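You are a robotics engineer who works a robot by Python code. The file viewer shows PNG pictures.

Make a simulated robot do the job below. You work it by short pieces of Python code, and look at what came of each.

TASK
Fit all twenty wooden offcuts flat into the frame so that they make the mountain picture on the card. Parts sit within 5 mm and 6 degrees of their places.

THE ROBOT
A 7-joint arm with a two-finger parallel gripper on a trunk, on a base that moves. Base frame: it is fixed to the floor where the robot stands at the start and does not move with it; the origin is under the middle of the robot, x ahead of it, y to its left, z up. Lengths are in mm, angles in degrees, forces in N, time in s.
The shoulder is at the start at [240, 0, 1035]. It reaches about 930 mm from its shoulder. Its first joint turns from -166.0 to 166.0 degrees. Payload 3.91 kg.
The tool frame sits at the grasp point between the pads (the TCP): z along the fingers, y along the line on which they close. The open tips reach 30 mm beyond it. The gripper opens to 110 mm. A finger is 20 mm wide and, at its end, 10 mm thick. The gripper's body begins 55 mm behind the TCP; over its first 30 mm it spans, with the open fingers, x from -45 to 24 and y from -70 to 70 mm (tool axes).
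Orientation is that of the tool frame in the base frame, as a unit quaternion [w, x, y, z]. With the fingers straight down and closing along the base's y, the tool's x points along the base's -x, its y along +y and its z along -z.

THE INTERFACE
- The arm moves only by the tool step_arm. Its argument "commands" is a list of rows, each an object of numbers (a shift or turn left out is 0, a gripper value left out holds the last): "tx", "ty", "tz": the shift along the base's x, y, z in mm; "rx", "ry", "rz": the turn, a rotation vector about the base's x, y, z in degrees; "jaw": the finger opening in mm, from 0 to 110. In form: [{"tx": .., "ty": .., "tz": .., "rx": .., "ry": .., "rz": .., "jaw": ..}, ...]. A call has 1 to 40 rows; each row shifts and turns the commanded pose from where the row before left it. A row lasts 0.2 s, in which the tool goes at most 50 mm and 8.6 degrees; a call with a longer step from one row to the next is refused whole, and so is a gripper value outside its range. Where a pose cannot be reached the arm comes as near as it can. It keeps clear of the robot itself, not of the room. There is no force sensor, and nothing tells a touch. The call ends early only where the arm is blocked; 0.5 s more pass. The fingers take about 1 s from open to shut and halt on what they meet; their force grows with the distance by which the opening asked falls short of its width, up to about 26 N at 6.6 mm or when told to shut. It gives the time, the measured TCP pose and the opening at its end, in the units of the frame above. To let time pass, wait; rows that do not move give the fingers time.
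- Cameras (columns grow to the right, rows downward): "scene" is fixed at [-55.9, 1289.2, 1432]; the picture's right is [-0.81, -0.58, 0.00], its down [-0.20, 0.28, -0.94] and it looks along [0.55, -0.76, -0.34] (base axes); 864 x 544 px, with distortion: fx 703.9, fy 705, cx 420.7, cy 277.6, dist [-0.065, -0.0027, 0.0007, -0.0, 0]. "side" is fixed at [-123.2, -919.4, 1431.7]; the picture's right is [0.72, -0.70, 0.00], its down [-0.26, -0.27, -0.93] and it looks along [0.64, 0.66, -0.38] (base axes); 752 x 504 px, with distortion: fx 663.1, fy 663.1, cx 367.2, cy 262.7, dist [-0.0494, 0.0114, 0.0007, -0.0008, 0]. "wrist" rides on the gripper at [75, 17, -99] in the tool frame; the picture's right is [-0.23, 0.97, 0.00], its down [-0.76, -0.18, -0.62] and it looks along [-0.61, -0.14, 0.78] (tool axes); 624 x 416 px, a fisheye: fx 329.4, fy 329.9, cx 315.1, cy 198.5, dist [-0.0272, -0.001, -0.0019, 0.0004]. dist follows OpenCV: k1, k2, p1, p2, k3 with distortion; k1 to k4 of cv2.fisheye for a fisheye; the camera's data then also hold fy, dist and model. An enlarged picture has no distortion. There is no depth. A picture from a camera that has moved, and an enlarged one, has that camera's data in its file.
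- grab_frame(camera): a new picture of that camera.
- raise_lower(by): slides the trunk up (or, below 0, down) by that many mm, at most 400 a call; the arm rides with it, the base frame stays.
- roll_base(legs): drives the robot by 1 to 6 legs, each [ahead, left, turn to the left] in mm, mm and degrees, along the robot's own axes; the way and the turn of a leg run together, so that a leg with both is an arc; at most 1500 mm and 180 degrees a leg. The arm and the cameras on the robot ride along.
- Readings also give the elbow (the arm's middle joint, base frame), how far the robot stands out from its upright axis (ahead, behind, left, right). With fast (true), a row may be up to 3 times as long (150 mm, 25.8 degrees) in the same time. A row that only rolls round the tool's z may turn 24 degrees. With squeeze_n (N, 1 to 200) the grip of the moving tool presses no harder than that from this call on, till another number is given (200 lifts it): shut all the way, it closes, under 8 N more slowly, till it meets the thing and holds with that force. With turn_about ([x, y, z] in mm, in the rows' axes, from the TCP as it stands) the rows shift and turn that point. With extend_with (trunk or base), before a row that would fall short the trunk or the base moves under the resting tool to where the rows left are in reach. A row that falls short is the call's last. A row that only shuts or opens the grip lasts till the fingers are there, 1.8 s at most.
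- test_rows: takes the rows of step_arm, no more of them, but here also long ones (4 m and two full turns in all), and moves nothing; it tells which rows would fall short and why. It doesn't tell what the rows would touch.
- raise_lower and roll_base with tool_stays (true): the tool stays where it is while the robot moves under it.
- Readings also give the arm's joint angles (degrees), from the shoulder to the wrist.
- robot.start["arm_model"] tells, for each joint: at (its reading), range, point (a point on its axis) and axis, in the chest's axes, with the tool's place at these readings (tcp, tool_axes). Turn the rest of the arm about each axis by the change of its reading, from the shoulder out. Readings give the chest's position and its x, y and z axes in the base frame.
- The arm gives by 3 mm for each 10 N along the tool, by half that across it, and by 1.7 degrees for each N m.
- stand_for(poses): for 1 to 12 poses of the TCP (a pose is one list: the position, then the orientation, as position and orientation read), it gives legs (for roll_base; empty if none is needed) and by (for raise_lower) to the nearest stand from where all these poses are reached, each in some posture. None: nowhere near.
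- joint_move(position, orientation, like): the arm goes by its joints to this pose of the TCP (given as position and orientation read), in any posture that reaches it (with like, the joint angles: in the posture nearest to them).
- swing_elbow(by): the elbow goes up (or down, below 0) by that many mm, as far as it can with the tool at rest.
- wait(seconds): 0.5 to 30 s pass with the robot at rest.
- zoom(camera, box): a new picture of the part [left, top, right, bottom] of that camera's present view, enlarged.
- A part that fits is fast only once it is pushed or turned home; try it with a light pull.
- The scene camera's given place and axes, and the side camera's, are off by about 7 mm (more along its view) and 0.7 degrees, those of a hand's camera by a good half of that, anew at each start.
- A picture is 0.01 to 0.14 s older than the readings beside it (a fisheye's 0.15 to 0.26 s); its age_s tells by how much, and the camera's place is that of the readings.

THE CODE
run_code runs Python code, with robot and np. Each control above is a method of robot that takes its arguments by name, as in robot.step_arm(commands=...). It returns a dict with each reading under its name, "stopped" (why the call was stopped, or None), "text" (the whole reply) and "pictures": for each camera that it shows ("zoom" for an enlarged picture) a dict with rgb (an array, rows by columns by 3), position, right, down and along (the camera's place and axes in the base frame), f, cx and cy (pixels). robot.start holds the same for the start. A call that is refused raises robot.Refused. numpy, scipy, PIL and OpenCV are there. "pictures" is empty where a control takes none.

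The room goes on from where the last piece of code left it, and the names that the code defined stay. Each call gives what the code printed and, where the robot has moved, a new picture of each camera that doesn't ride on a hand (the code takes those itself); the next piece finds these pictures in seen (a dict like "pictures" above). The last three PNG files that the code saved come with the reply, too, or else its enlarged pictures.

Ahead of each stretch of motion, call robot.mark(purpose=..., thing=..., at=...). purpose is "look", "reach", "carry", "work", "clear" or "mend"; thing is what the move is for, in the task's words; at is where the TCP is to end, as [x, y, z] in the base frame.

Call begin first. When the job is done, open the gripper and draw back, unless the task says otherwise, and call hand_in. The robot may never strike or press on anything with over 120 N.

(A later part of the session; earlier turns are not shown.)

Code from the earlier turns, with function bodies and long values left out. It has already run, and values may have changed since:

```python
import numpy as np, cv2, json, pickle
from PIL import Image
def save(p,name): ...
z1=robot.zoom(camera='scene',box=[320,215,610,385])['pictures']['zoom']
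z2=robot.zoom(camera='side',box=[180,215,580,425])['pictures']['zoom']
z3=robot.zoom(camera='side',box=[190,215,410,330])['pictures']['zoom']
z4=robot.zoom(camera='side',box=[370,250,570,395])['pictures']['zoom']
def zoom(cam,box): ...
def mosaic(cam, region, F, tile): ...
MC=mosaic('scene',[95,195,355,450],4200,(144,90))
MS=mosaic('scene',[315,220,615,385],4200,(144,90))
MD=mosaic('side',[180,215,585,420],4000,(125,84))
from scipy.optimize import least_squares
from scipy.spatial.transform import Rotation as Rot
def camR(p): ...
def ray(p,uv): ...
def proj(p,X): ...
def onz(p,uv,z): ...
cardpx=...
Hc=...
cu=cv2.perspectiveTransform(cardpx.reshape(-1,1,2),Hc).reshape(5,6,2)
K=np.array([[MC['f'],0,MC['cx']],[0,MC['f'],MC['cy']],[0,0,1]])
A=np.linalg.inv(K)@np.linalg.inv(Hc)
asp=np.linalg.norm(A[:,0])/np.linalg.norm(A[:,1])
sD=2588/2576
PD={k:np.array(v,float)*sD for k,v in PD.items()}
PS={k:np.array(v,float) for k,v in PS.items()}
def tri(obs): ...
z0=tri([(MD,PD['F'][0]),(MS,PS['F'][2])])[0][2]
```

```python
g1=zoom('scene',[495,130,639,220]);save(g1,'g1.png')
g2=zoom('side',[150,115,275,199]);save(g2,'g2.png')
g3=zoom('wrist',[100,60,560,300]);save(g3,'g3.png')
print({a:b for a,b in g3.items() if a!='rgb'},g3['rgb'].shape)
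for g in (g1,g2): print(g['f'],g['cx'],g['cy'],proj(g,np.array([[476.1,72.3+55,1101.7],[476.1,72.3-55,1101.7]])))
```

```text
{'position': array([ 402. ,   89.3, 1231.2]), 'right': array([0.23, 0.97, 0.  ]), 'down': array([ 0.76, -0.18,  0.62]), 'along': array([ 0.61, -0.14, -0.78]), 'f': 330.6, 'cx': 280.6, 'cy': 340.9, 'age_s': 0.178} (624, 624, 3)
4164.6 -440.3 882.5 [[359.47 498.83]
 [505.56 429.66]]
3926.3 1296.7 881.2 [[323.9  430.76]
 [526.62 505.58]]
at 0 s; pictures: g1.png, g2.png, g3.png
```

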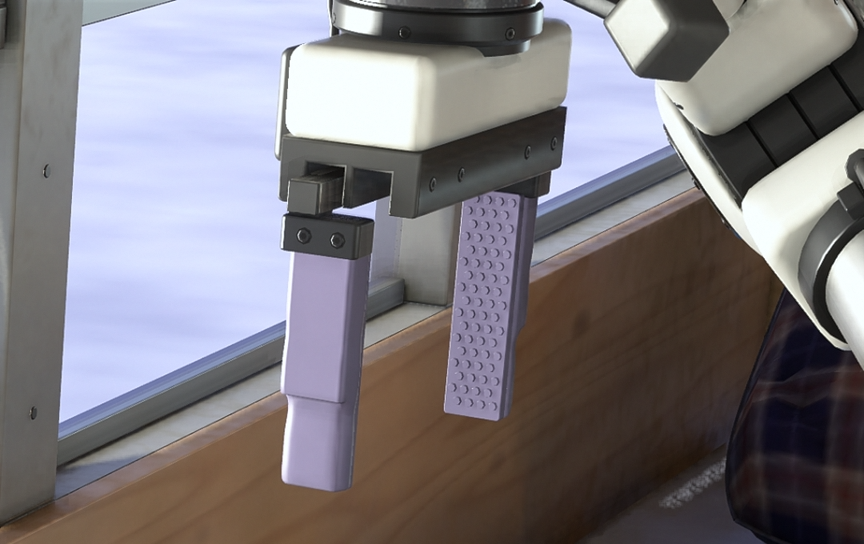

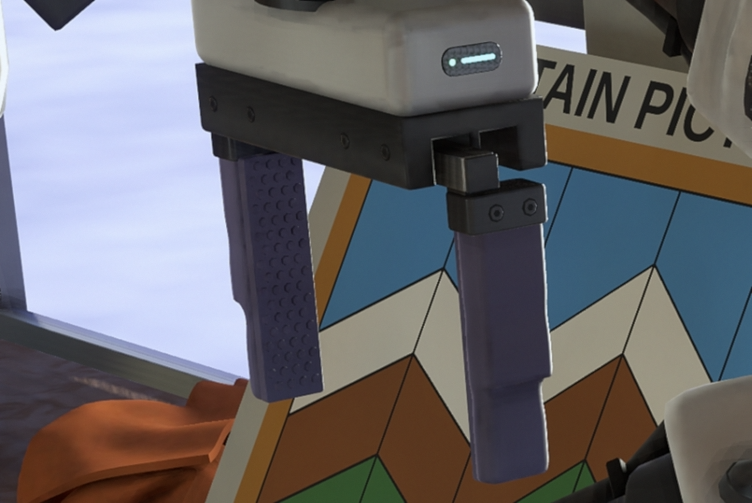

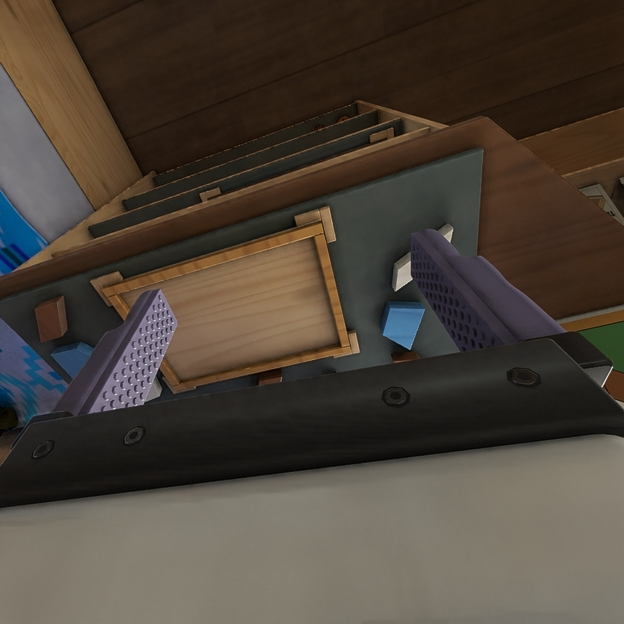

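```python
w1=zoom('wrist',[130,110,250,260]);save(w1,'w1.png')
w2=zoom('wrist',[330,30,500,230]);save(w2,'w2.png')
for g in (w1,w2):print({a:b for a,b in g.items() if a!='rgb'},g['rgb'].shape)
def crop(p,box,s,name,grid=0):
    l,t,r,b=[int(v) for v in box];im=cv2.resize(p['rgb'][t:b,l:r],None,fx=s,fy=s,interpolation=cv2.INTER_CUBIC)
    if name:Image.fromarray(im).save(name)
    return im
a=crop(g1,[270,370,530,510],4,None);b=crop(g2,[240,360,560,500],4,None)
o=np.zeros((1120,1280,3),np.uint8);o[:560,:1040]=a;o[560:]=np.clip(b*1.8,0,255);Image.fromarray(o).save('t.png')
```

```text
{'position': array([ 402. ,   89.3, 1231.2]), 'right': array([0.23, 0.97, 0.  ]), 'down': array([ 0.76, -0.18,  0.62]), 'along': array([ 0.61, -0.14, -0.78]), 'f': 1181.6, 'cx': 818.6, 'cy': 370.5, 'age_s': 0.178} (624, 624, 3)
{'position': array([ 402. ,   89.3, 1231.2]), 'right': array([0.23, 0.97, 0.  ]), 'down': array([ 0.76, -0.18,  0.62]), 'along': array([ 0.61, -0.14, -0.78]), 'f': 817.2, 'cx': -0.9, 'cy': 535.1, 'age_s': 0.178} (624, 624, 3)
at 0 s; pictures: w1.png, w2.png, t.png
```

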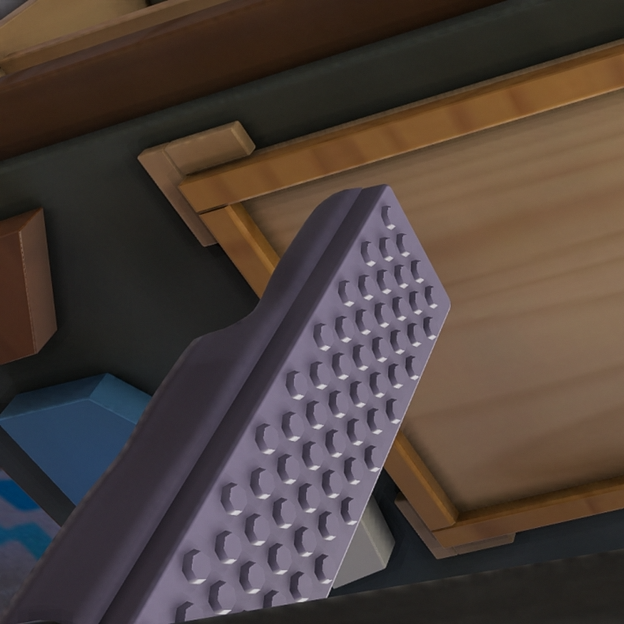

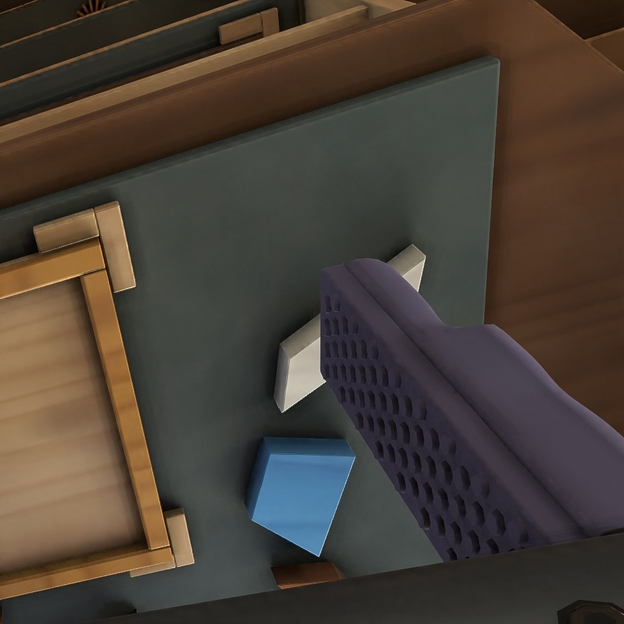

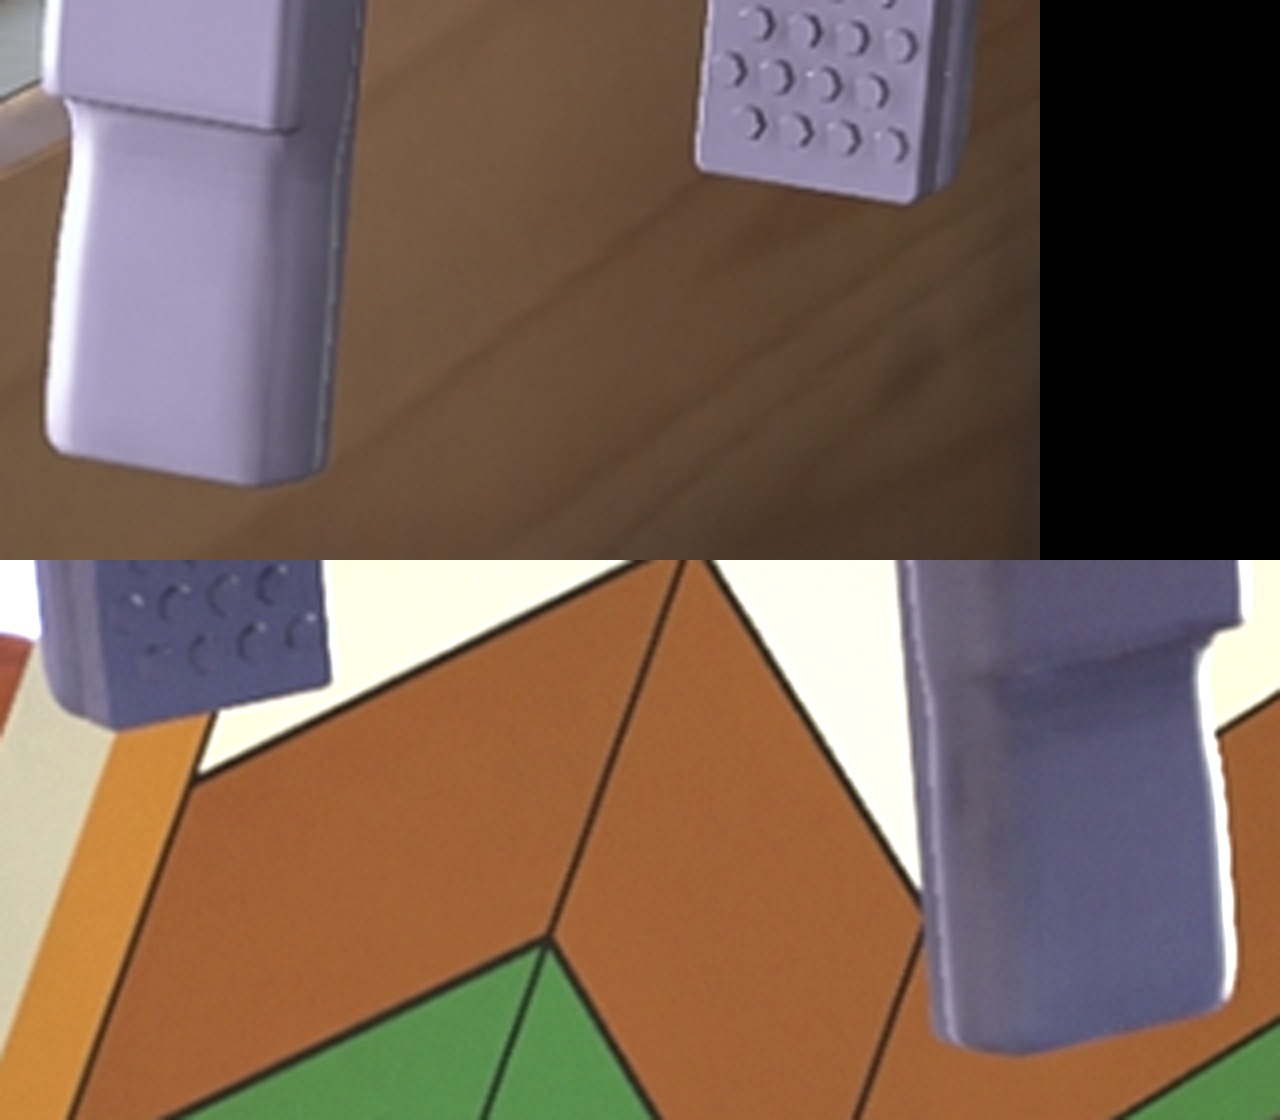

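```python
def Rq(q): return Rot.from_quat([q[1],q[2],q[3],q[0]]).as_matrix()
st0=dict(position=np.array([476.1,72.3,1131.7]),R=Rq([0,0,1,0]))
CAL=dict(scene=np.zeros(6),side=np.zeros(6),wrist=np.zeros(6))
for p in (MS,MC,g1):p['cam']='scene'
for p in (MD,g2):p['cam']='side'
for p in (w1,w2):p['cam']='wrist'
def corr(p,cal=None):
    # corrected (R,pos): the correction is in the camera's own axes
    c=(cal or CAL)[p['cam']];R=camR(p)
    return Rot.from_rotvec(np.radians(c[:3])).as_matrix()@R,p['position']+R.T@c[3:]
def proj(p,X,cal=None):
    R,o=corr(p,cal);c=(np.atleast_2d(X)-o)@R.T
    return np.c_[c[:,0]/c[:,2]*p['f']+p['cx'],c[:,1]/c[:,2]*p['f']+p['cy']]
def onz(p,uv,z):
    R,o=corr(p);uv=np.atleast_2d(uv).astype(float)
    d=np.c_[(uv[:,0]-p['cx'])/p['f'],(uv[:,1]-p['cy'])/p['f'],np.ones(len(uv))]@R
    return o+d*((z-o[2])/d[:,2])[:,None]
tipobs=[(g1,(-10,-55.7),(443.6,412.1)),(g1,(10,-55.7),(498.4,421.4)),(g1,(10,55.7),(351.4,487.4)),
(g2,(10,55.7),(267.6,402.6)),(g2,(-10,55.7),(322.9,390.6)),(g2,(10,-55.7),(473.4,478.4)),
(w1,(10,-55.7),(388,183)),(w1,(-10,-55.7),(452,306)),(w2,(10,55.7),(321,268)),(w2,(-10,55.7),(321,378))]
keys=list(PS.keys())
wob=[(w1,'F',3,(178,181)),(w2,'F',0,(100,239)),(w2,'F',1,(174,566)),(w2,'Bb',0,(355,456)),(w2,'Bb',1,(319,556)),(w2,'Bb',2,(251,518)),(w2,'Bb',3,(268,453)),(w2,'Wa',0,(426,256)),(w2,'Wa',3,(290,353)),(w2,'Wa',2,(283,412))]
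x0=np.r_[np.zeros(18),855,850,np.concatenate([onz(MD,PD[k],855)[:,:2].ravel() for k in keys])]
def unp(x):
    cal=dict(scene=x[:6],side=x[6:12],wrist=x[12:18])
    P={k:np.c_[x[20+8*i:28+8*i].reshape(4,2),np.full(4,x[19] if k=='F' else x[18])] for i,k in enumerate(keys)}
    return cal,P
def res(x):
    cal,P=unp(x);r=[]
    A=np.vstack([P[k] for k in keys])
    r.append((proj(MD,A,cal)-np.vstack([PD[k] for k in keys])).ravel()/1.2)
    r.append((proj(MS,A,cal)-np.vstack([PS[k] for k in keys])).ravel()/1.2)
    for p,t,uv in tipobs: r.append((proj(p,st0['position']+st0['R']@[t[0],t[1],30],cal)[0]-uv)/(2 if p['cam']=='wrist' else 1))
    for p,k,i,uv in wob: r.append((proj(p,P[k][i],cal)[0]-uv)/1.2)
    r+= [x[:3]/.5,x[3:6]/6,x[6:9]/.5,x[9:12]/6,x[12:15]/.3,x[15:18]/3]
    return np.concatenate(r)
s=least_squares(res,x0,loss='soft_l1');cal,P=unp(s.x);print(cal,s.x[18:20]);r=res(s.x);print(r[:320].std(),r[320:].round(1))
C=np.linalg.inv(s.jac.T@s.jac);print('sd',np.sqrt(np.diag(C))[:24])
CAL.update({k:v.copy() for k,v in cal.items()})
for k in keys:
    q=P[k][:,:2];print(k,q.mean(0).round(1),np.linalg.norm(q-np.roll(q,-1,0),axis=1).round(1))
print(P['F'])
```

```text
{'scene': array([ 0.04, -0.6 ,  0.68, -1.82,  7.47, -1.91]), 'side': array([ 0.14, -0.29,  0.16,  0.54,  5.81,  5.23]), 'wrist': array([ 0.22,  0.29,  0.1 , -0.42,  4.27, -0.52])} [847.98 844.33]
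1.04331758593078 [-1.5 -0.1  0.  -0.4  0.6  0.6 -0.2 -0.2  2.1 -0.3 -0.5  0.4 -0.5 -0.5  0.2 -0.   0.5  1.2 -0.2 -0.6 -0.1  0.5  0.2  2.  -0.9 -5.4  0.5 -0.3 -0.4 -0.4 -0.1
  0.   1.1 -0.3  0.3  0.  -0.2  3.3 -0.2 -0.1  0.1 -1.2  1.4 -0.3  1.2 -0.3  0.3 -0.6  0.3  0.1  1.   0.9  0.7  1.   0.3 -0.1  1.4 -0.2]
sd [0.03 0.14 0.05 3.18 0.88 5.   0.04 0.14 0.06 2.7  0.96 4.43 0.1  0.13 0.11 0.44 0.38 0.42 1.   1.02 2.14 1.28 2.35 1.35]
Ba [941.9 175.4] [50.3 63.6 61.8 27.1]
Ra [819.6 217.5] [76.4 37.4 75.1 36.8]
Bb [719.2 192.4] [73.6 55.6 46.3 48.9]
Wa [622.9 218.5] [32.1 75.1 32.6 74.7]
Rb [936.   75.8] [37.8 67.3 38.  66.6]
Gb [839.1  60.5] [55.3 56.9 20.7 67. ]
Gc [870.5  -7.7] [39.2 59.1 15.4 52.8]
Wb [947.7 -22. ] [32.9 63.5 32.  63.1]
Rc [807.2 -28.7] [58.8 38.7 58.1 38.7]
Rd [ 864.7 -127.8] [56.6 37.2 56.2 37.8]
Bc [ 938.9 -129.2] [26.3 75.1 73.7 58.4]
Bd [ 964.1 -201.9] [68.5 54.6 86.  54. ]
Gd [ 975.1 -302.3] [75.9 58.1 28.7 74.3]
Wc [ 847.8 -208.9] [29.  67.  29.  66.8]
Wd [ 877.5 -292.2] [56.4 32.4 55.2 33.1]
We [ 751.  -228.2] [58.9 32.1 58.1 32.6]
Ge [ 785.3 -298. ] [76.3 62.7 38.8 50.1]
Be [ 676.9 -305. ] [81.7 56.6 46.5 67.4]
Re [ 597. -301.] [63.1 38.9 62.9 38.5]
F [659.9 -41.5] [207.7 303.3 205.2 302.4]
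[[ 546.69  102.66  844.33]
 [ 753.95  116.61  844.33]
 [ 771.81 -186.18  844.33]
 [ 566.97 -199.1   844.33]]
at 0 s; pictures: none, as the robot has not moved
```

```python
xs_u=cu[:,:,0].mean(0); xs_u[0]=0;xs_u[-1]=1
ys_u=cu[:,:,1].copy();ys_u[0]=1;ys_u[4]=0
def shrink(q,g):
    # q is counter-clockwise
    n=len(q);L=[]
    for i in range(n):
        d=q[(i+1)%n]-q[i];d=d/np.linalg.norm(d);nn=np.array([-d[1],d[0]]);L.append((nn,nn@q[i]+g))
    return np.array([np.linalg.solve([L[i-1][0],L[i][0]],[L[i-1][1],L[i][1]]) for i in range(n)])
ROW=dict(B=0,W=1,R=2,G=3)
def shape(row,c,xs,ys,g):
    r=ROW[row]
    return shrink(np.array([[xs[c],ys[r+1,c]],[xs[c+1],ys[r+1,c+1]],[xs[c+1],ys[r,c+1]],[xs[c],ys[r,c]]]),g)
def rfit(a,b):
    ca,cb=a.mean(0),b.mean(0);A=a-ca;B=b-cb
    th=np.arctan2((A[:,0]*B[:,1]-A[:,1]*B[:,0]).sum(),(A*B).sum());R=R2(th)
    return th,cb-R@ca,np.sqrt(((A@R.T-B)**2).sum(1).mean())
def R2(t):return np.array([[np.cos(t),-np.sin(t)],[np.sin(t),np.cos(t)]])
def ccw(q):
    a=np.sum(q[:,0]*np.roll(q[:,1],-1)-q[:,1]*np.roll(q[:,0],-1));return q if a>0 else q[::-1]
P['Ga']=onz(MD,PD['Ga'],848)
match={}
for k in P:
    if k=='F':continue
    q=ccw(P[k][:,:2]);out=[]
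    for c in range(5):
        sh=shape(k[0],c,xs_u*277,ys_u*181,0.8)
        for m in (0,1):
            s2=sh if not m else (sh*[-1,1])[::-1]
            for s_ in range(4):
                out.append((rfit(s2,np.roll(q,s_,0))[2],c,m,s_))
    out.sort();match[k]=out[0];print(k,[(round(o[0],2),o[1]+1,o[2]) for o in out[:4]])
def r2(x):
    r=[]
    for k,(e,c,m,s_) in match.items():
        sh=shape(k[0],c,xs_u*x[0],ys_u*x[1],x[2]);s2=sh if not m else (sh*[-1,1])[::-1]
        r.append(rfit(s2,np.roll(ccw(P[k][:,:2]),s_,0))[2])
    return r
s2=least_squares(r2,[277,181,.8]);print(s2.x,np.round(r2(s2.x),2))
```

```text
Ba [(np.float64(0.33), 4, 0), (np.float64(6.05), 3, 1), (np.float64(8.22), 2, 0), (np.float64(10.22), 1, 1)]
Ra [(np.float64(0.78), 3, 0), (np.float64(0.81), 3, 0), (np.float64(5.0), 1, 0), (np.float64(5.0), 1, 0)]
Bb [(np.float64(0.36), 2, 0), (np.float64(5.46), 1, 1), (np.float64(7.92), 4, 0), (np.float64(8.52), 5, 0)]
Wa [(np.float64(0.09), 3, 0), (np.float64(0.21), 3, 0), (np.float64(4.48), 1, 0), (np.float64(4.49), 1, 0)]
Rb [(np.float64(0.44), 1, 0), (np.float64(0.47), 1, 0), (np.float64(2.65), 4, 1), (np.float64(2.65), 4, 1)]
Gb [(np.float64(0.34), 1, 0), (np.float64(5.48), 2, 1), (np.float64(6.82), 5, 1), (np.float64(8.13), 3, 0)]
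Gc [(np.float64(0.89), 5, 0), (np.float64(5.49), 5, 1), (np.float64(6.8), 1, 1), (np.float64(8.0), 2, 0)]
Wb [(np.float64(0.44), 4, 0), (np.float64(0.46), 4, 0), (np.float64(1.93), 1, 1), (np.float64(1.96), 1, 1)]
Rc [(np.float64(0.23), 5, 0), (np.float64(0.24), 5, 0), (np.float64(2.66), 2, 0), (np.float64(2.66), 2, 0)]
Rd [(np.float64(0.54), 2, 0), (np.float64(0.55), 2, 0), (np.float64(2.46), 5, 0), (np.float64(2.46), 5, 0)]
Bc [(np.float64(0.31), 3, 0), (np.float64(5.74), 4, 1), (np.float64(8.38), 1, 0), (np.float64(9.93), 2, 1)]
Bd [(np.float64(1.91), 5, 0), (np.float64(8.09), 5, 1), (np.float64(8.82), 1, 1), (np.float64(9.12), 2, 0)]
Gd [(np.float64(0.52), 3, 0), (np.float64(5.51), 4, 1), (np.float64(7.77), 1, 0), (np.float64(9.32), 2, 1)]
Wc [(np.float64(2.6), 1, 0), (np.float64(2.6), 1, 0), (np.float64(2.84), 4, 1), (np.float64(2.84), 4, 1)]
Wd [(np.float64(0.31), 2, 0), (np.float64(0.37), 2, 0), (np.float64(2.28), 5, 0), (np.float64(2.29), 5, 0)]
We [(np.float64(0.22), 5, 0), (np.float64(0.24), 5, 0), (np.float64(2.33), 2, 0), (np.float64(2.34), 2, 0)]
Ge [(np.float64(0.34), 4, 0), (np.float64(5.9), 3, 1), (np.float64(8.18), 2, 0), (np.float64(10.01), 1, 1)]
Be [(np.float64(0.44), 1, 0), (np.float64(5.4), 2, 1), (np.float64(7.45), 5, 1), (np.float64(7.8), 3, 0)]
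Re [(np.float64(0.33), 4, 0), (np.float64(0.34), 4, 0), (np.float64(2.11), 1, 1), (np.float64(2.12), 1, 1)]
Ga [(np.float64(1.07), 2, 0), (np.float64(5.33), 1, 1), (np.float64(8.21), 5, 0), (np.float64(8.23), 4, 0)]
[279.65 183.21   1.13] [0.25 0.68 0.4  0.28 0.41 0.29 0.88 0.59 0.27 0.52 0.26 1.84 0.5  2.47 0.44 0.23 0.32 0.49 0.46 1.04]
at 0 s; pictures: none, as the robot has not moved
```

```python
from scipy.ndimage import map_coordinates, gaussian_filter
def prism(q,z0,z1):
    n=len(q);return np.vstack([np.c_[q,np.full(n,z1)],np.c_[q,np.full(n,z0)]])
def planes(V):
    n=len(V)//2;c=V.mean(0);out=[]
    faces=[(0,1,2),(n,n+1,n+2)]+[(i,(i+1)%n,n+i) for i in range(n)]
    for a,b,d in faces:
        nn=np.cross(V[b]-V[a],V[d]-V[a]);nn/=np.linalg.norm(nn)
        if nn@(V[a]-c)<0:nn=-nn
        out.append(np.r_[nn,nn@V[a]])
    return np.array(out)
def blocked(X,o,Vs,grow=0.3):
    b=np.zeros(len(X),bool);D=o-X
    for V in Vs:
        pl=planes(V);den=D@pl[:,:3].T;num=pl[:,3]+grow-X@pl[:,:3].T
        with np.errstate(divide='ignore',invalid='ignore'):t=num/den
        tin=np.where(den<0,t,-1e9).max(1);tout=np.where(den>0,t,1e9).min(1)
        b|=(tin<tout)&(tout>0)&(tin<1)
    return b
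def vis_edges(V,o):
    n=len(V)//2;pl=planes(V);fv=pl[:,:3]@o-pl[:,3]>0;E=[]
    for i in range(n):
        j=(i+1)%n
        if fv[0] or fv[2+i]:E.append((i,j,'top' if (fv[0] and fv[2+i]) else 'sil'))
        if fv[1] or fv[2+i]:E.append((n+i,n+j,'bot'))
        a,b=fv[2+(i-1)%n],fv[2+i]
        if a or b:E.append((i,n+i,'vin' if a and b else 'vsil'))
    return E
def prep(p):
    if 'lin' not in p:
        p['lin']=gaussian_filter(np.sqrt(p['rgb'].astype(np.float32)+4)*16,(0.7,0.7,0))
    return p['lin']
def find_edges(p,V,others,rng,kinds=('top','sil','bot','vsil'),step=2.5,edges=None,thr=1.2,margin=2.0):
    # returns rows: i,j,t,u,v,nx,ny,weight,kind
    R,o=corr(p);im=prep(p);H,W=im.shape[:2];out=[]
    for i,j,kd in (edges or vis_edges(V,o)):
        if kd not in kinds:continue
        L=np.linalg.norm(V[j]-V[i])
        if L<2*margin+1:continue
        t=np.linspace(margin/L,1-margin/L,max(2,int(L/step)));X=V[i]+t[:,None]*(V[j]-V[i])
        ok=~blocked(X,o,others) if len(others) else np.ones(len(X),bool)
        if not ok.any():continue
        uv=proj(p,X);d=uv[-1]-uv[0]
        if np.linalg.norm(d)<6:continue
        d/=np.linalg.norm(d);nn=np.array([-d[1],d[0]])
        ok&=(uv[:,0]>rng+6)&(uv[:,0]<W-rng-6)&(uv[:,1]>rng+6)&(uv[:,1]<H-rng-6)
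        if not ok.any():continue
        t=t[ok];uv=uv[ok];ss=np.arange(-rng-1.5,rng+1.51,.5);al=np.array([-3,-1.5,0,1.5,3])
        G=uv[:,None,None,:]+ss[None,:,None,None]*nn+al[None,None,:,None]*d
        pr=np.stack([map_coordinates(im[...,c],[G[...,1],G[...,0]],order=1) for c in range(3)],-1).mean(2)
        g=np.linalg.norm(pr[:,2:]-pr[:,:-2],axis=2);sg=ss[1:-1]
        for a in range(len(t)):
            ga=g[a];pk=np.where((ga[1:-1]>=ga[:-2])&(ga[1:-1]>ga[2:])&(ga[1:-1]>thr))[0]+1
            if not len(pk):continue
            b=pk[np.argmax(ga[pk]*np.exp(-.5*(sg[pk]/(rng*.8))**2))]
            off=sg[b]+.5*.5*(ga[b-1]-ga[b+1])/(ga[b-1]-2*ga[b]+ga[b+1]-1e-9)
            out.append((i,j,t[a],*(uv[a]+off*nn),*nn,min(1,ga[b]/5)*{'top':.6,'bot':.6}.get(kd,1),['top','sil','bot','vsil','vin'].index(kd)))
    return np.array(out).reshape(-1,9)
def eres(p,V,E,cal=None):
    if not len(E):return np.zeros(0)
    i=E[:,0].astype(int);j=E[:,1].astype(int);X=V[i]+E[:,2:3]*(V[j]-V[i])
    return ((proj(p,X,cal)-E[:,3:5])*E[:,5:7]).sum(1)*E[:,7]
GEO=dict(xs=xs_u*279.7,ridge=ys_u[1]*183.2,tw=(ys_u[1]-ys_u[2]).mean()*183.2,tb=(ys_u[2]-ys_u[3]).mean()*183.2,H=183.2,g=1.1,zt=848.,zb=829.)
def geo_ys(G):return np.array([np.full(6,G['H']),G['ridge'],G['ridge']-G['tw'],G['ridge']-G['tw']-G['tb'],np.zeros(6)])
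def pshape(k,G=None):
    G=G or GEO;q=shape(k[0],int(k[1])-1,G['xs'],geo_ys(G),G['g']);return q
def local(k,G=None):
    q=pshape(k,G);return q-q.mean(0)
POSE={}
for k,(e,c,m,s_) in match.items():
    nm=k[0]+str(c+1);th,t,_=rfit(local(nm),np.roll(ccw(P[k][:,:2]),s_,0));POSE[nm]=np.r_[t,np.degrees(th)]
names=sorted(POSE);print(len(names))
def pV(k,pose=None,G=None,dz=0):
    G=G or GEO;pose=POSE[k] if pose is None else pose
    return prism(local(k,G)@R2(np.radians(pose[2])).T+pose[:2],G['zb']+dz,G['zt']+dz)
print(tri([(MD,np.array([1650,952])*sD),(MS,(1421,305))]))
def draw(p,Vs,name=None,col=(255,255,0),im=None,s=1):
    R,o=corr(p)
    if im is None:im=cv2.resize(p['rgb'],None,fx=s,fy=s,interpolation=cv2.INTER_CUBIC)
    for a,V in enumerate(Vs):
        oth=[U for b,U in enumerate(Vs) if b!=a]
        for i,j,kd in vis_edges(V,o):
            X=V[i]+np.linspace(0,1,max(3,int(np.linalg.norm(V[j]-V[i])/2)))[:,None]*(V[j]-V[i]);X=X[~blocked(X,o,oth,-.05)]
            if len(X):
                for u in (proj(p,X)+.5)*s-.5:cv2.circle(im,(int(u[0]*16),int(u[1]*16)),12,col,-1,cv2.LINE_AA,4)
    if name:Image.fromarray(im).save(name)
    return im
Fo=ccw(P['F'][:,:2])
FV0=prism(Fo,829,844.3)
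card_occ=None
def piece_fit(iters,rngs):
    global GEO
    for rng in rngs:
        Vs={k:pV(k) for k in names};obs=[]
        for p in (MS,MD):
            for k in names:
                if k=='G2' and p is MS:continue
                obs.append((p,k,find_edges(p,Vs[k],[Vs[a] for a in names if a!=k and np.linalg.norm(POSE[a][:2]-POSE[k][:2])<160]+[FV0],rng)))
        def un(x):
            G=dict(xs=np.r_[0,x[0:5]],ridge=x[5:11],tw=x[11],tb=x[12],H=x[13],g=x[14],zt=x[15],zb=x[16])
            cal=dict(scene=x[17:23],side=x[23:29],wrist=CAL['wrist'])
            return G,cal,x[29:].reshape(-1,3)
        x0=np.r_[GEO['xs'][1:],GEO['ridge'],GEO['tw'],GEO['tb'],GEO['H'],GEO['g'],GEO['zt'],GEO['zb'],CAL['scene'],CAL['side'],np.concatenate([POSE[k] for k in names])]
        def f(x):
            G,cal,po=un(x);V={k:pV(k,po[i],G) for i,k in enumerate(names)}
            r=[eres(p,V[k],E,cal)/1.5 for p,k,E in obs]
            for p,t,uv in tipobs:
                if p['cam']!='wrist':r.append((proj(p,st0['position']+st0['R']@[t[0],t[1],30],cal)[0]-uv))
            r+=[x[17:20]/.5,x[20:23]/6,x[23:26]/.5,x[26:29]/6]
            ys=geo_ys(G);r+=[(G['xs']-xs_u*G['xs'][-1])/.15,((ys-ys_u*G['H'])[1:4].ravel())/.3]
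            return np.concatenate(r)
        s=least_squares(f,x0,loss='soft_l1',f_scale=.7,max_nfev=iters)
        G,cal,po=un(s.x);GEO=G;CAL.update(cal)
        for i,k in enumerate(names):POSE[k]=po[i].copy()
        print(rng,s.cost,len(s.fun),np.median(np.abs(s.fun)))
    return obs
import time;t=time.time()
obs=piece_fit(6,[8,4,3]);print(GEO,CAL,time.time()-t)
draw(MD,[pV(k) for k in names],'oD.png');draw(MS,[pV(k) for k in names],'oS.png')
```

```text
20
(array([ 674.44, -313.39,  821.46]), np.float64(2.9121630720568366))
8 568.395609839619 5128 0.2192737995914233
4 263.5617405880677 5205 0.16844846102751673
3 210.99580542259415 5133 0.16395851860040242
{'xs': array([  0.  ,  58.73, 109.05, 169.48, 222.09, 278.48]), 'ridge': array([ 97.51, 133.47, 105.47, 153.65, 115.42,  93.34]), 'tw': np.float64(34.79310277658989), 'tb': np.float64(40.3760989825159), 'H': np.float64(181.96555734426744), 'g': np.float64(0.7833668366316162), 'zt': np.float64(848.5491679933956), 'zb': np.float64(831.1830873155275)} {'scene': array([ 0.03, -0.59,  0.72, -1.27,  7.78, -0.8 ]), 'side': array([ 0.15, -0.25,  0.19,  1.31,  5.47,  5.96]), 'wrist': array([ 0.22,  0.29,  0.1 , -0.42,  4.27, -0.52])} 6.880251884460449
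at 0 s; pictures: none, as the robot has not moved
```

View /workdir/runs/start0/oD.png

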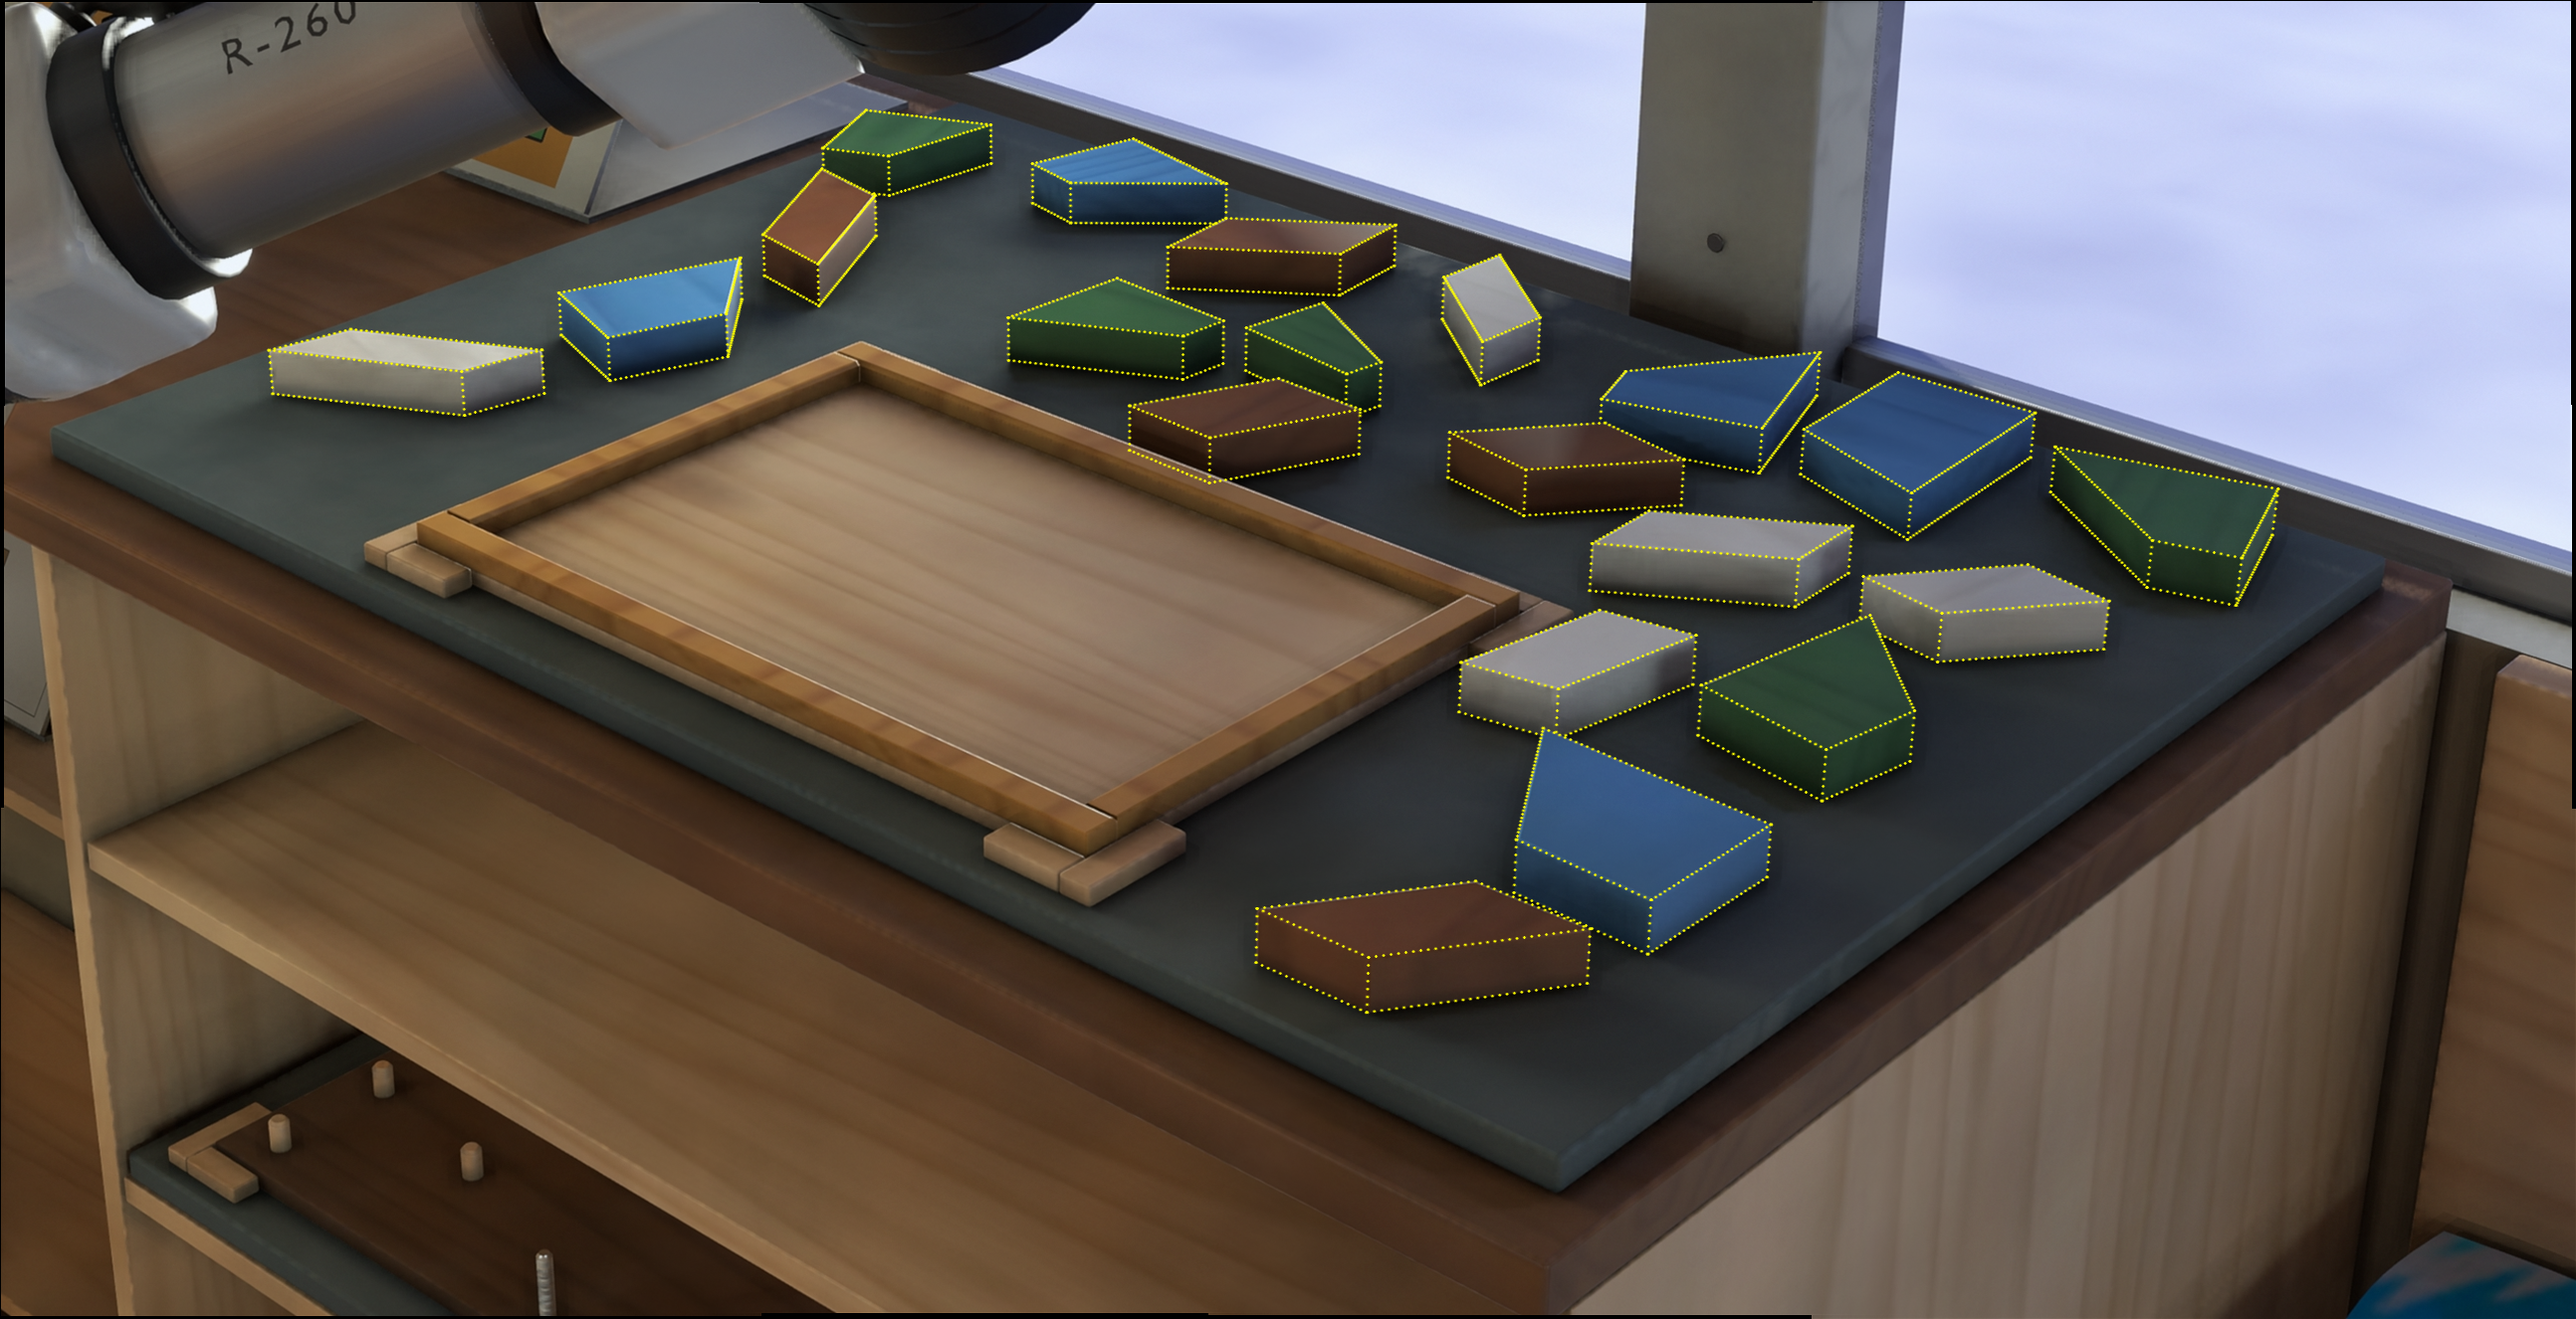

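```python
# frame: picture coords u (right) ~ -y, v (up) ~ +x
def frame_V(F):
    cx,cy,th,W,H,rw,zr,zf=F;R=R2(np.radians(th));c=np.array([cx,cy])
    def box(u0,u1,v0,v1,z0,z1):return prism(np.array([[u0,v0],[u1,v0],[u1,v1],[u0,v1]])@R.T+c,z0,z1)
    return [box(-W/2-rw,W/2+rw,-H/2-rw,-H/2,zf,zr),box(-W/2-rw,W/2+rw,H/2,H/2+rw,zf,zr),box(-W/2-rw,-W/2,-H/2,H/2,zf,zr),box(W/2,W/2+rw,-H/2,H/2,zf,zr)]
FR=np.array([660.5,-41.5,-86.3,280,183,11.8,844.8,837.])
for rng in (8,5,3,3):
    Vs=frame_V(FR);ob=[]
    for p in (MS,MD):
        for a in range(4):
            V=Vs[a];R,o=corr(p)
            ed=[e for e in vis_edges(V,o) if np.linalg.norm(V[e[0]]-V[e[1]])>100]
            ob.append((p,a,find_edges(p,V,[Vs[b] for b in range(4) if b!=a]+[pV(k) for k in names],rng,edges=ed,margin=25)))
    def f(x):
        Vs=frame_V(x);return np.concatenate([eres(p,Vs[a],E) for p,a,E in ob])
    s=least_squares(f,FR,loss='soft_l1',f_scale=.7);FR=s.x;print(FR,np.median(np.abs(s.fun)))
for p,a,E in ob:
    r=eres(p,frame_V(FR)[a],E)/E[:,7]
    print(p['cam'],a,[(int(i),int(j),round(np.median(r[(E[:,0]==i)&(E[:,1]==j)]),1)) for i,j in sorted(set(map(tuple,E[:,:2])))])
a=draw(MD,frame_V(FR));b=draw(MS,frame_V(FR))
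o=np.zeros((1100,1300,3),np.uint8);o[:600]=a[320:920,330:1630];o[600:,:1000]=b[240:740,590:1590];Image.fromarray(o).save('t.png')
for k in names:print(k,POSE[k])
```

```text
[660.   -40.97 -86.23 280.6  184.85  11.08 844.71 836.17] 0.5512063178164388
[659.98 -40.99 -86.22 280.74 185.11  10.95 844.74 836.15] 0.5080037036923165
[659.95 -41.   -86.23 280.84 185.14  10.92 844.76 836.24] 0.4540230291237145
[659.94 -41.   -86.23 280.86 185.14  10.92 844.76 836.25] 0.44424782214660785
scene 0 [(0, 1, np.float64(0.2)), (2, 3, np.float64(0.3)), (4, 5, np.float64(0.6))]
scene 1 [(0, 1, np.float64(-0.2)), (2, 3, np.float64(-0.6)), (4, 5, np.float64(-1.1))]
scene 2 [(1, 2, np.float64(0.0)), (3, 0, np.float64(-1.2)), (7, 4, np.float64(0.7))]
scene 3 [(1, 2, np.float64(-0.5)), (3, 0, np.float64(-0.4)), (7, 4, np.float64(-1.1))]
side 0 [(0, 1, np.float64(0.6)), (2, 3, np.float64(0.7)), (4, 5, np.float64(1.0))]
side 1 [(0, 1, np.float64(-0.6)), (2, 3, np.float64(-0.5)), (4, 5, np.float64(-0.3))]
side 2 [(1, 2, np.float64(-0.4)), (3, 0, np.float64(-0.5)), (5, 6, np.float64(-2.3))]
side 3 [(1, 2, np.float64(0.5)), (3, 0, np.float64(0.4)), (5, 6, np.float64(0.9))]
B1 [ 677.05 -304.52 -177.69]
B2 [718.73 192.69  74.66]
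B3 [ 938.37 -129.13  111.  ]
B4 [941.25 175.99  -8.36]
B5 [ 965.03 -200.87  -84.19]
G1 [838.77  60.84  89.69]
G2 [ 900.36  267.77 -152.24]
G3 [ 975.36 -302.25   19.62]
G4 [ 785.36 -297.72  -95.9 ]
G5 [870.83  -6.77 -94.6 ]
R1 [935.57  76.12  98.73]
R2 [ 864.22 -127.78  173.73]
R3 [819.09 218.16  -6.44]
R4 [ 596.99 -300.83    5.41]
R5 [ 807.11  -28.31 -178.17]
W1 [ 847.68 -208.86   94.72]
W2 [ 877.23 -291.72  174.19]
W3 [622.61 218.7   82.91]
W4 [947.37 -21.5   90.55]
W5 [ 750.88 -228.15 -165.37]
at 0 s; pictures: t.png
```

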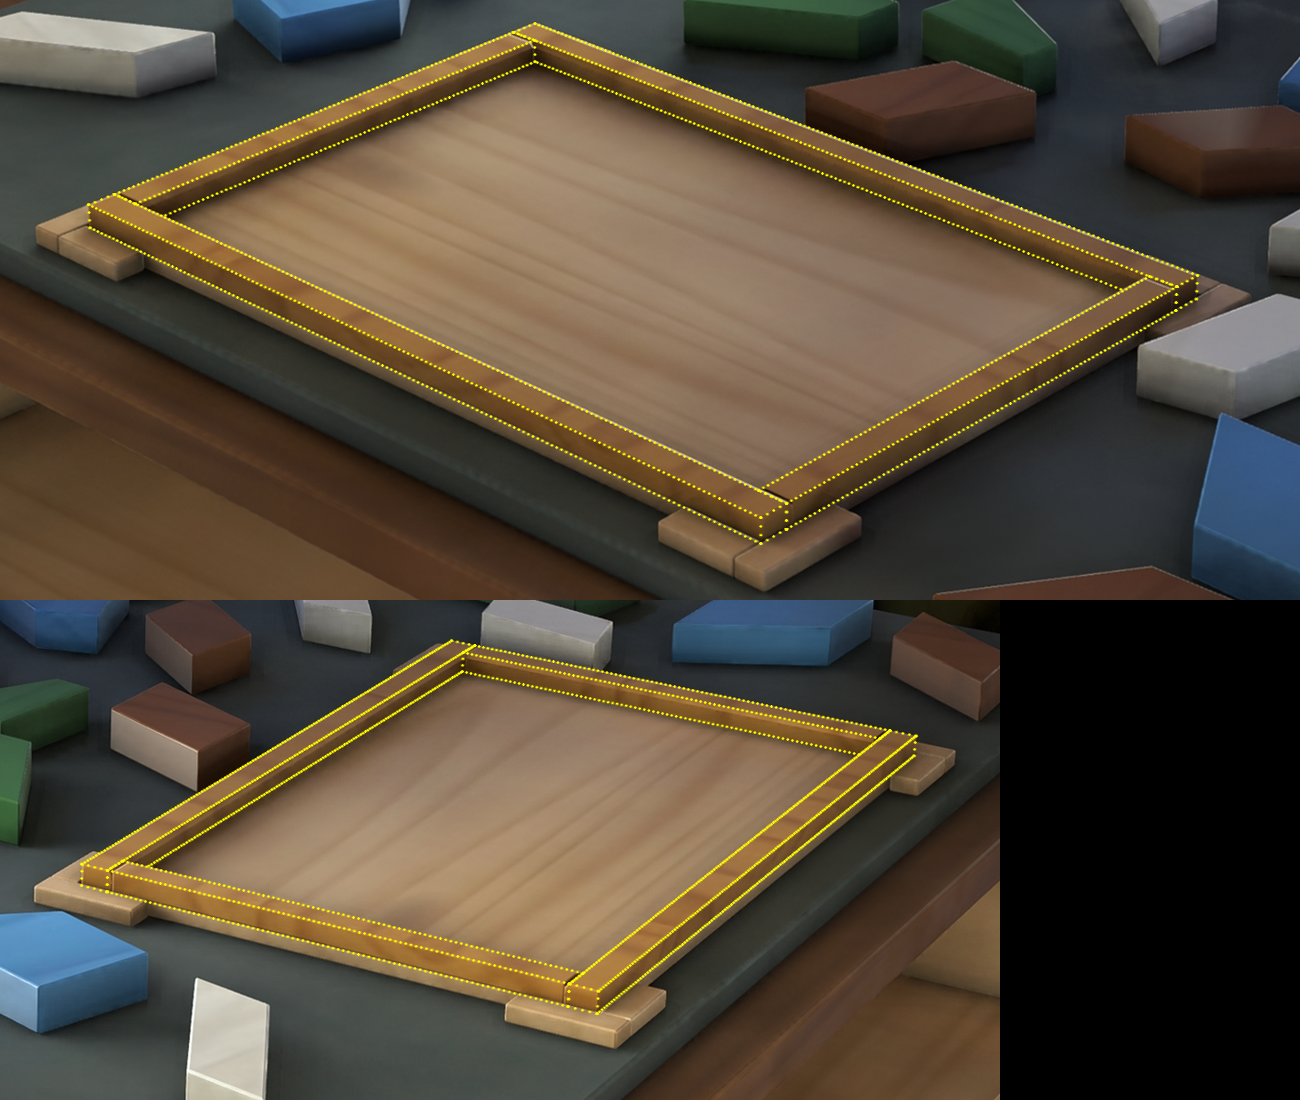

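```python
def tri(obs):
    A=np.zeros((3,3));b=np.zeros(3);L=[]
    for p,uv in obs:
        R,o=corr(p);d=np.array([(uv[0]-p['cx'])/p['f'],(uv[1]-p['cy'])/p['f'],1])@R;d/=np.linalg.norm(d);M=np.eye(3)-np.outer(d,d);A+=M;b+=M@o;L.append((M,o))
    X=np.linalg.solve(A,b);return X,max(np.linalg.norm(M@(X-o)) for M,o in L)
print('pillar screw',tri([(MD,np.array([1716,243])*sD),(MS,(382,203))]))
print('counter near-right',tri([(MD,np.array([1548,1268])*sD),(MS,(1762,322))]))
print('counter near-left',onz(MS,[(1058,960)],819))
print('mat',onz(MD,np.array([(52,430),(1560,1160),(2383,562),(960,103)])*sD,831))
print('pillar base',onz(MD,np.array([(1630,316),(1815,378),(1845,382)])*sD,819),onz(MS,[(272,343),(330,322),(430,275)],819))
print('card bottom corner',tri([(MD,np.array([588,218])*sD),(MS,(205,731))]))
c0=tri([(MD,np.array([588,218])*sD),(MS,(205,731))])[0]
# card plane from its homography
Rm,om=corr(MC);Aw=Rm.T@A
nrm=np.cross(Aw[:,0],Aw[:,1]);nrm/=np.linalg.norm(nrm)
for uv in [(1447,825),(1090,59),(35,377),(524,1388)]:
    uv=np.array(uv)*2275/2115;d=np.array([(uv[0]-MC['cx'])/MC['f'],(uv[1]-MC['cy'])/MC['f'],1])@Rm
    print('card',om+d*((c0-om)@nrm)/(d@nrm))
def quat(psi):
    q=(Rot.from_euler('z',psi,degrees=True)*Rot.from_quat([0,1,0,0])).as_quat();return [float(q[3]),float(q[0]),float(q[1]),float(q[2])]
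ps=[[975,-302,872]+quat(-70),[975,-302,930]+quat(-70),[900,268,930]+quat(-62),[941,176,930]+quat(-98),[965,-201,930]+quat(5),[588,9,877]+quat(4),[597,-45,877]+quat(4),[590,-157,877]+quat(4),[580,65,877]+quat(4),[597,-301,872]+quat(-50),[622,218,872]+quat(-50)]
print(robot.stand_for(poses=ps)['text'])
```

```text
pillar screw (array([1031.88,  -61.56,  858.76]), np.float64(0.05854478611307999))
counter near-right (array([ 534.82, -400.08,  817.61]), np.float64(0.19819662703767257))
counter near-left [[486.63 293.16 819.  ]]
mat [[ 512.14  280.16  831.  ]
 [ 557.05 -384.39  831.  ]
 [1020.94 -353.86  831.  ]
 [ 979.21  313.18  831.  ]]
pillar base [[1026.8   -26.11  819.  ]
 [1030.28 -112.93  819.  ]
 [1035.44 -123.04  819.  ]] [[1025.8    20.42  819.  ]
 [1023.25  -14.92  819.  ]
 [1027.63  -89.76  819.  ]]
card bottom corner (array([790.96, 333.33, 822.6 ]), np.float64(0.6652757121129451))
card [791.13 333.36 822.9 ]
card [ 939.11  346.89 1084.16]
card [ 905.68  765.81 1083.88]
card [757.04 753.53 821.64]
legs: None
by: None
at 0 s; pictures: scene, side
```

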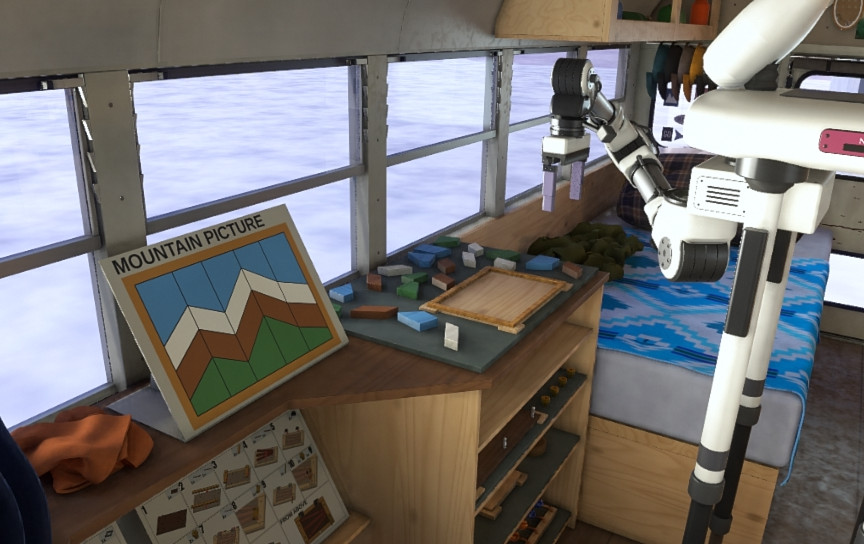

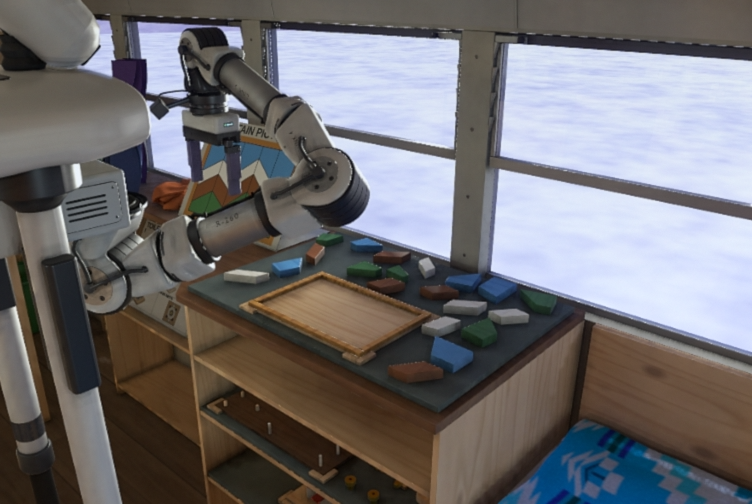

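```python
for sub in ([0,1],[2,3],[0,1,2,3,4],[5,6,7,8],[0,5,6],[0,1,2,3,4,7,9,10],[0,2,3,4,5,6,7,8,9,10]):
    print(sub,robot.stand_for(poses=[ps[i] for i in sub])['text'].replace('\n',' '))
p0=st0['position']
def tr(path):
    rows=[];cur=np.r_[p0,0.]
    for w in path:
        w=np.array(w,float);d=w-cur;rows.append(dict(tx=d[0],ty=d[1],tz=d[2],rz=d[3]));cur=w
    return robot.test_rows(commands=rows)
for x in (900,920,940,960):print(x,tr([[x,0,900,0]])['text'])
for x in (520,490,470,450,430):print(x,tr([[600,0,900,0],[x,0,877,0]])['text'])
```

```text
[0, 1] legs: [[150.0, -75.0, 0.0], [0.0, 0.0, -15.0]] by: 0.0
[2, 3] legs: [[150.0, 75.0, 0.0]] by: 0.0
[0, 1, 2, 3, 4] legs: [[150.0, -75.0, 0.0]] by: 100.0
[5, 6, 7, 8] legs: [] by: 0.0
[0, 5, 6] legs: [[150.0, -75.0, 0.0], [0.0, 0.0, -15.0]] by: -100.0
[0, 1, 2, 3, 4, 7, 9, 10] legs: [[150.0, 75.0, 0.0], [0.0, 0.0, -15.0]] by: 100.0
[0, 2, 3, 4, 5, 6, 7, 8, 9, 10] legs: [[150.0, -75.0, 0.0]] by: -200.0
900 every row is in reach
920 every row is in reach
940 every row is in reach
960 every row is in reach
520 every row is in reach
490 would fall short: row 2 (row 2: joint 4 at its end (1 is at the shoulder); short by 20.0 mm and 0.0 degrees; the last pose is in reach with the trunk moved by -100.0 mm; with extend_with the robot looks for a place from which the rows are in reach)
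470 would fall short: row 2 (row 2: joint 4 at its end (1 is at the shoulder); short by 41.0 mm and 0.0 degrees; the last pose is in reach with the trunk moved by -100.0 mm; with extend_with the robot looks for a place from which the rows are in reach)
450 would fall short: row 2 (row 2: joint 4 at its end (1 is at the shoulder); short by 59.0 mm and 0.0 degrees; the last pose is in reach with the trunk moved by -150.0 mm; with extend_with the robot looks for a place from which the rows are in reach)
430 would fall short: row 2 (row 2: joint 4 at its end (1 is at the shoulder); short by 80.0 mm and 0.0 degrees; the last pose is in reach with the trunk moved by -150.0 mm; with extend_with the robot looks for a place from which the rows are in reach)
at 0 s; pictures: scene, side
```

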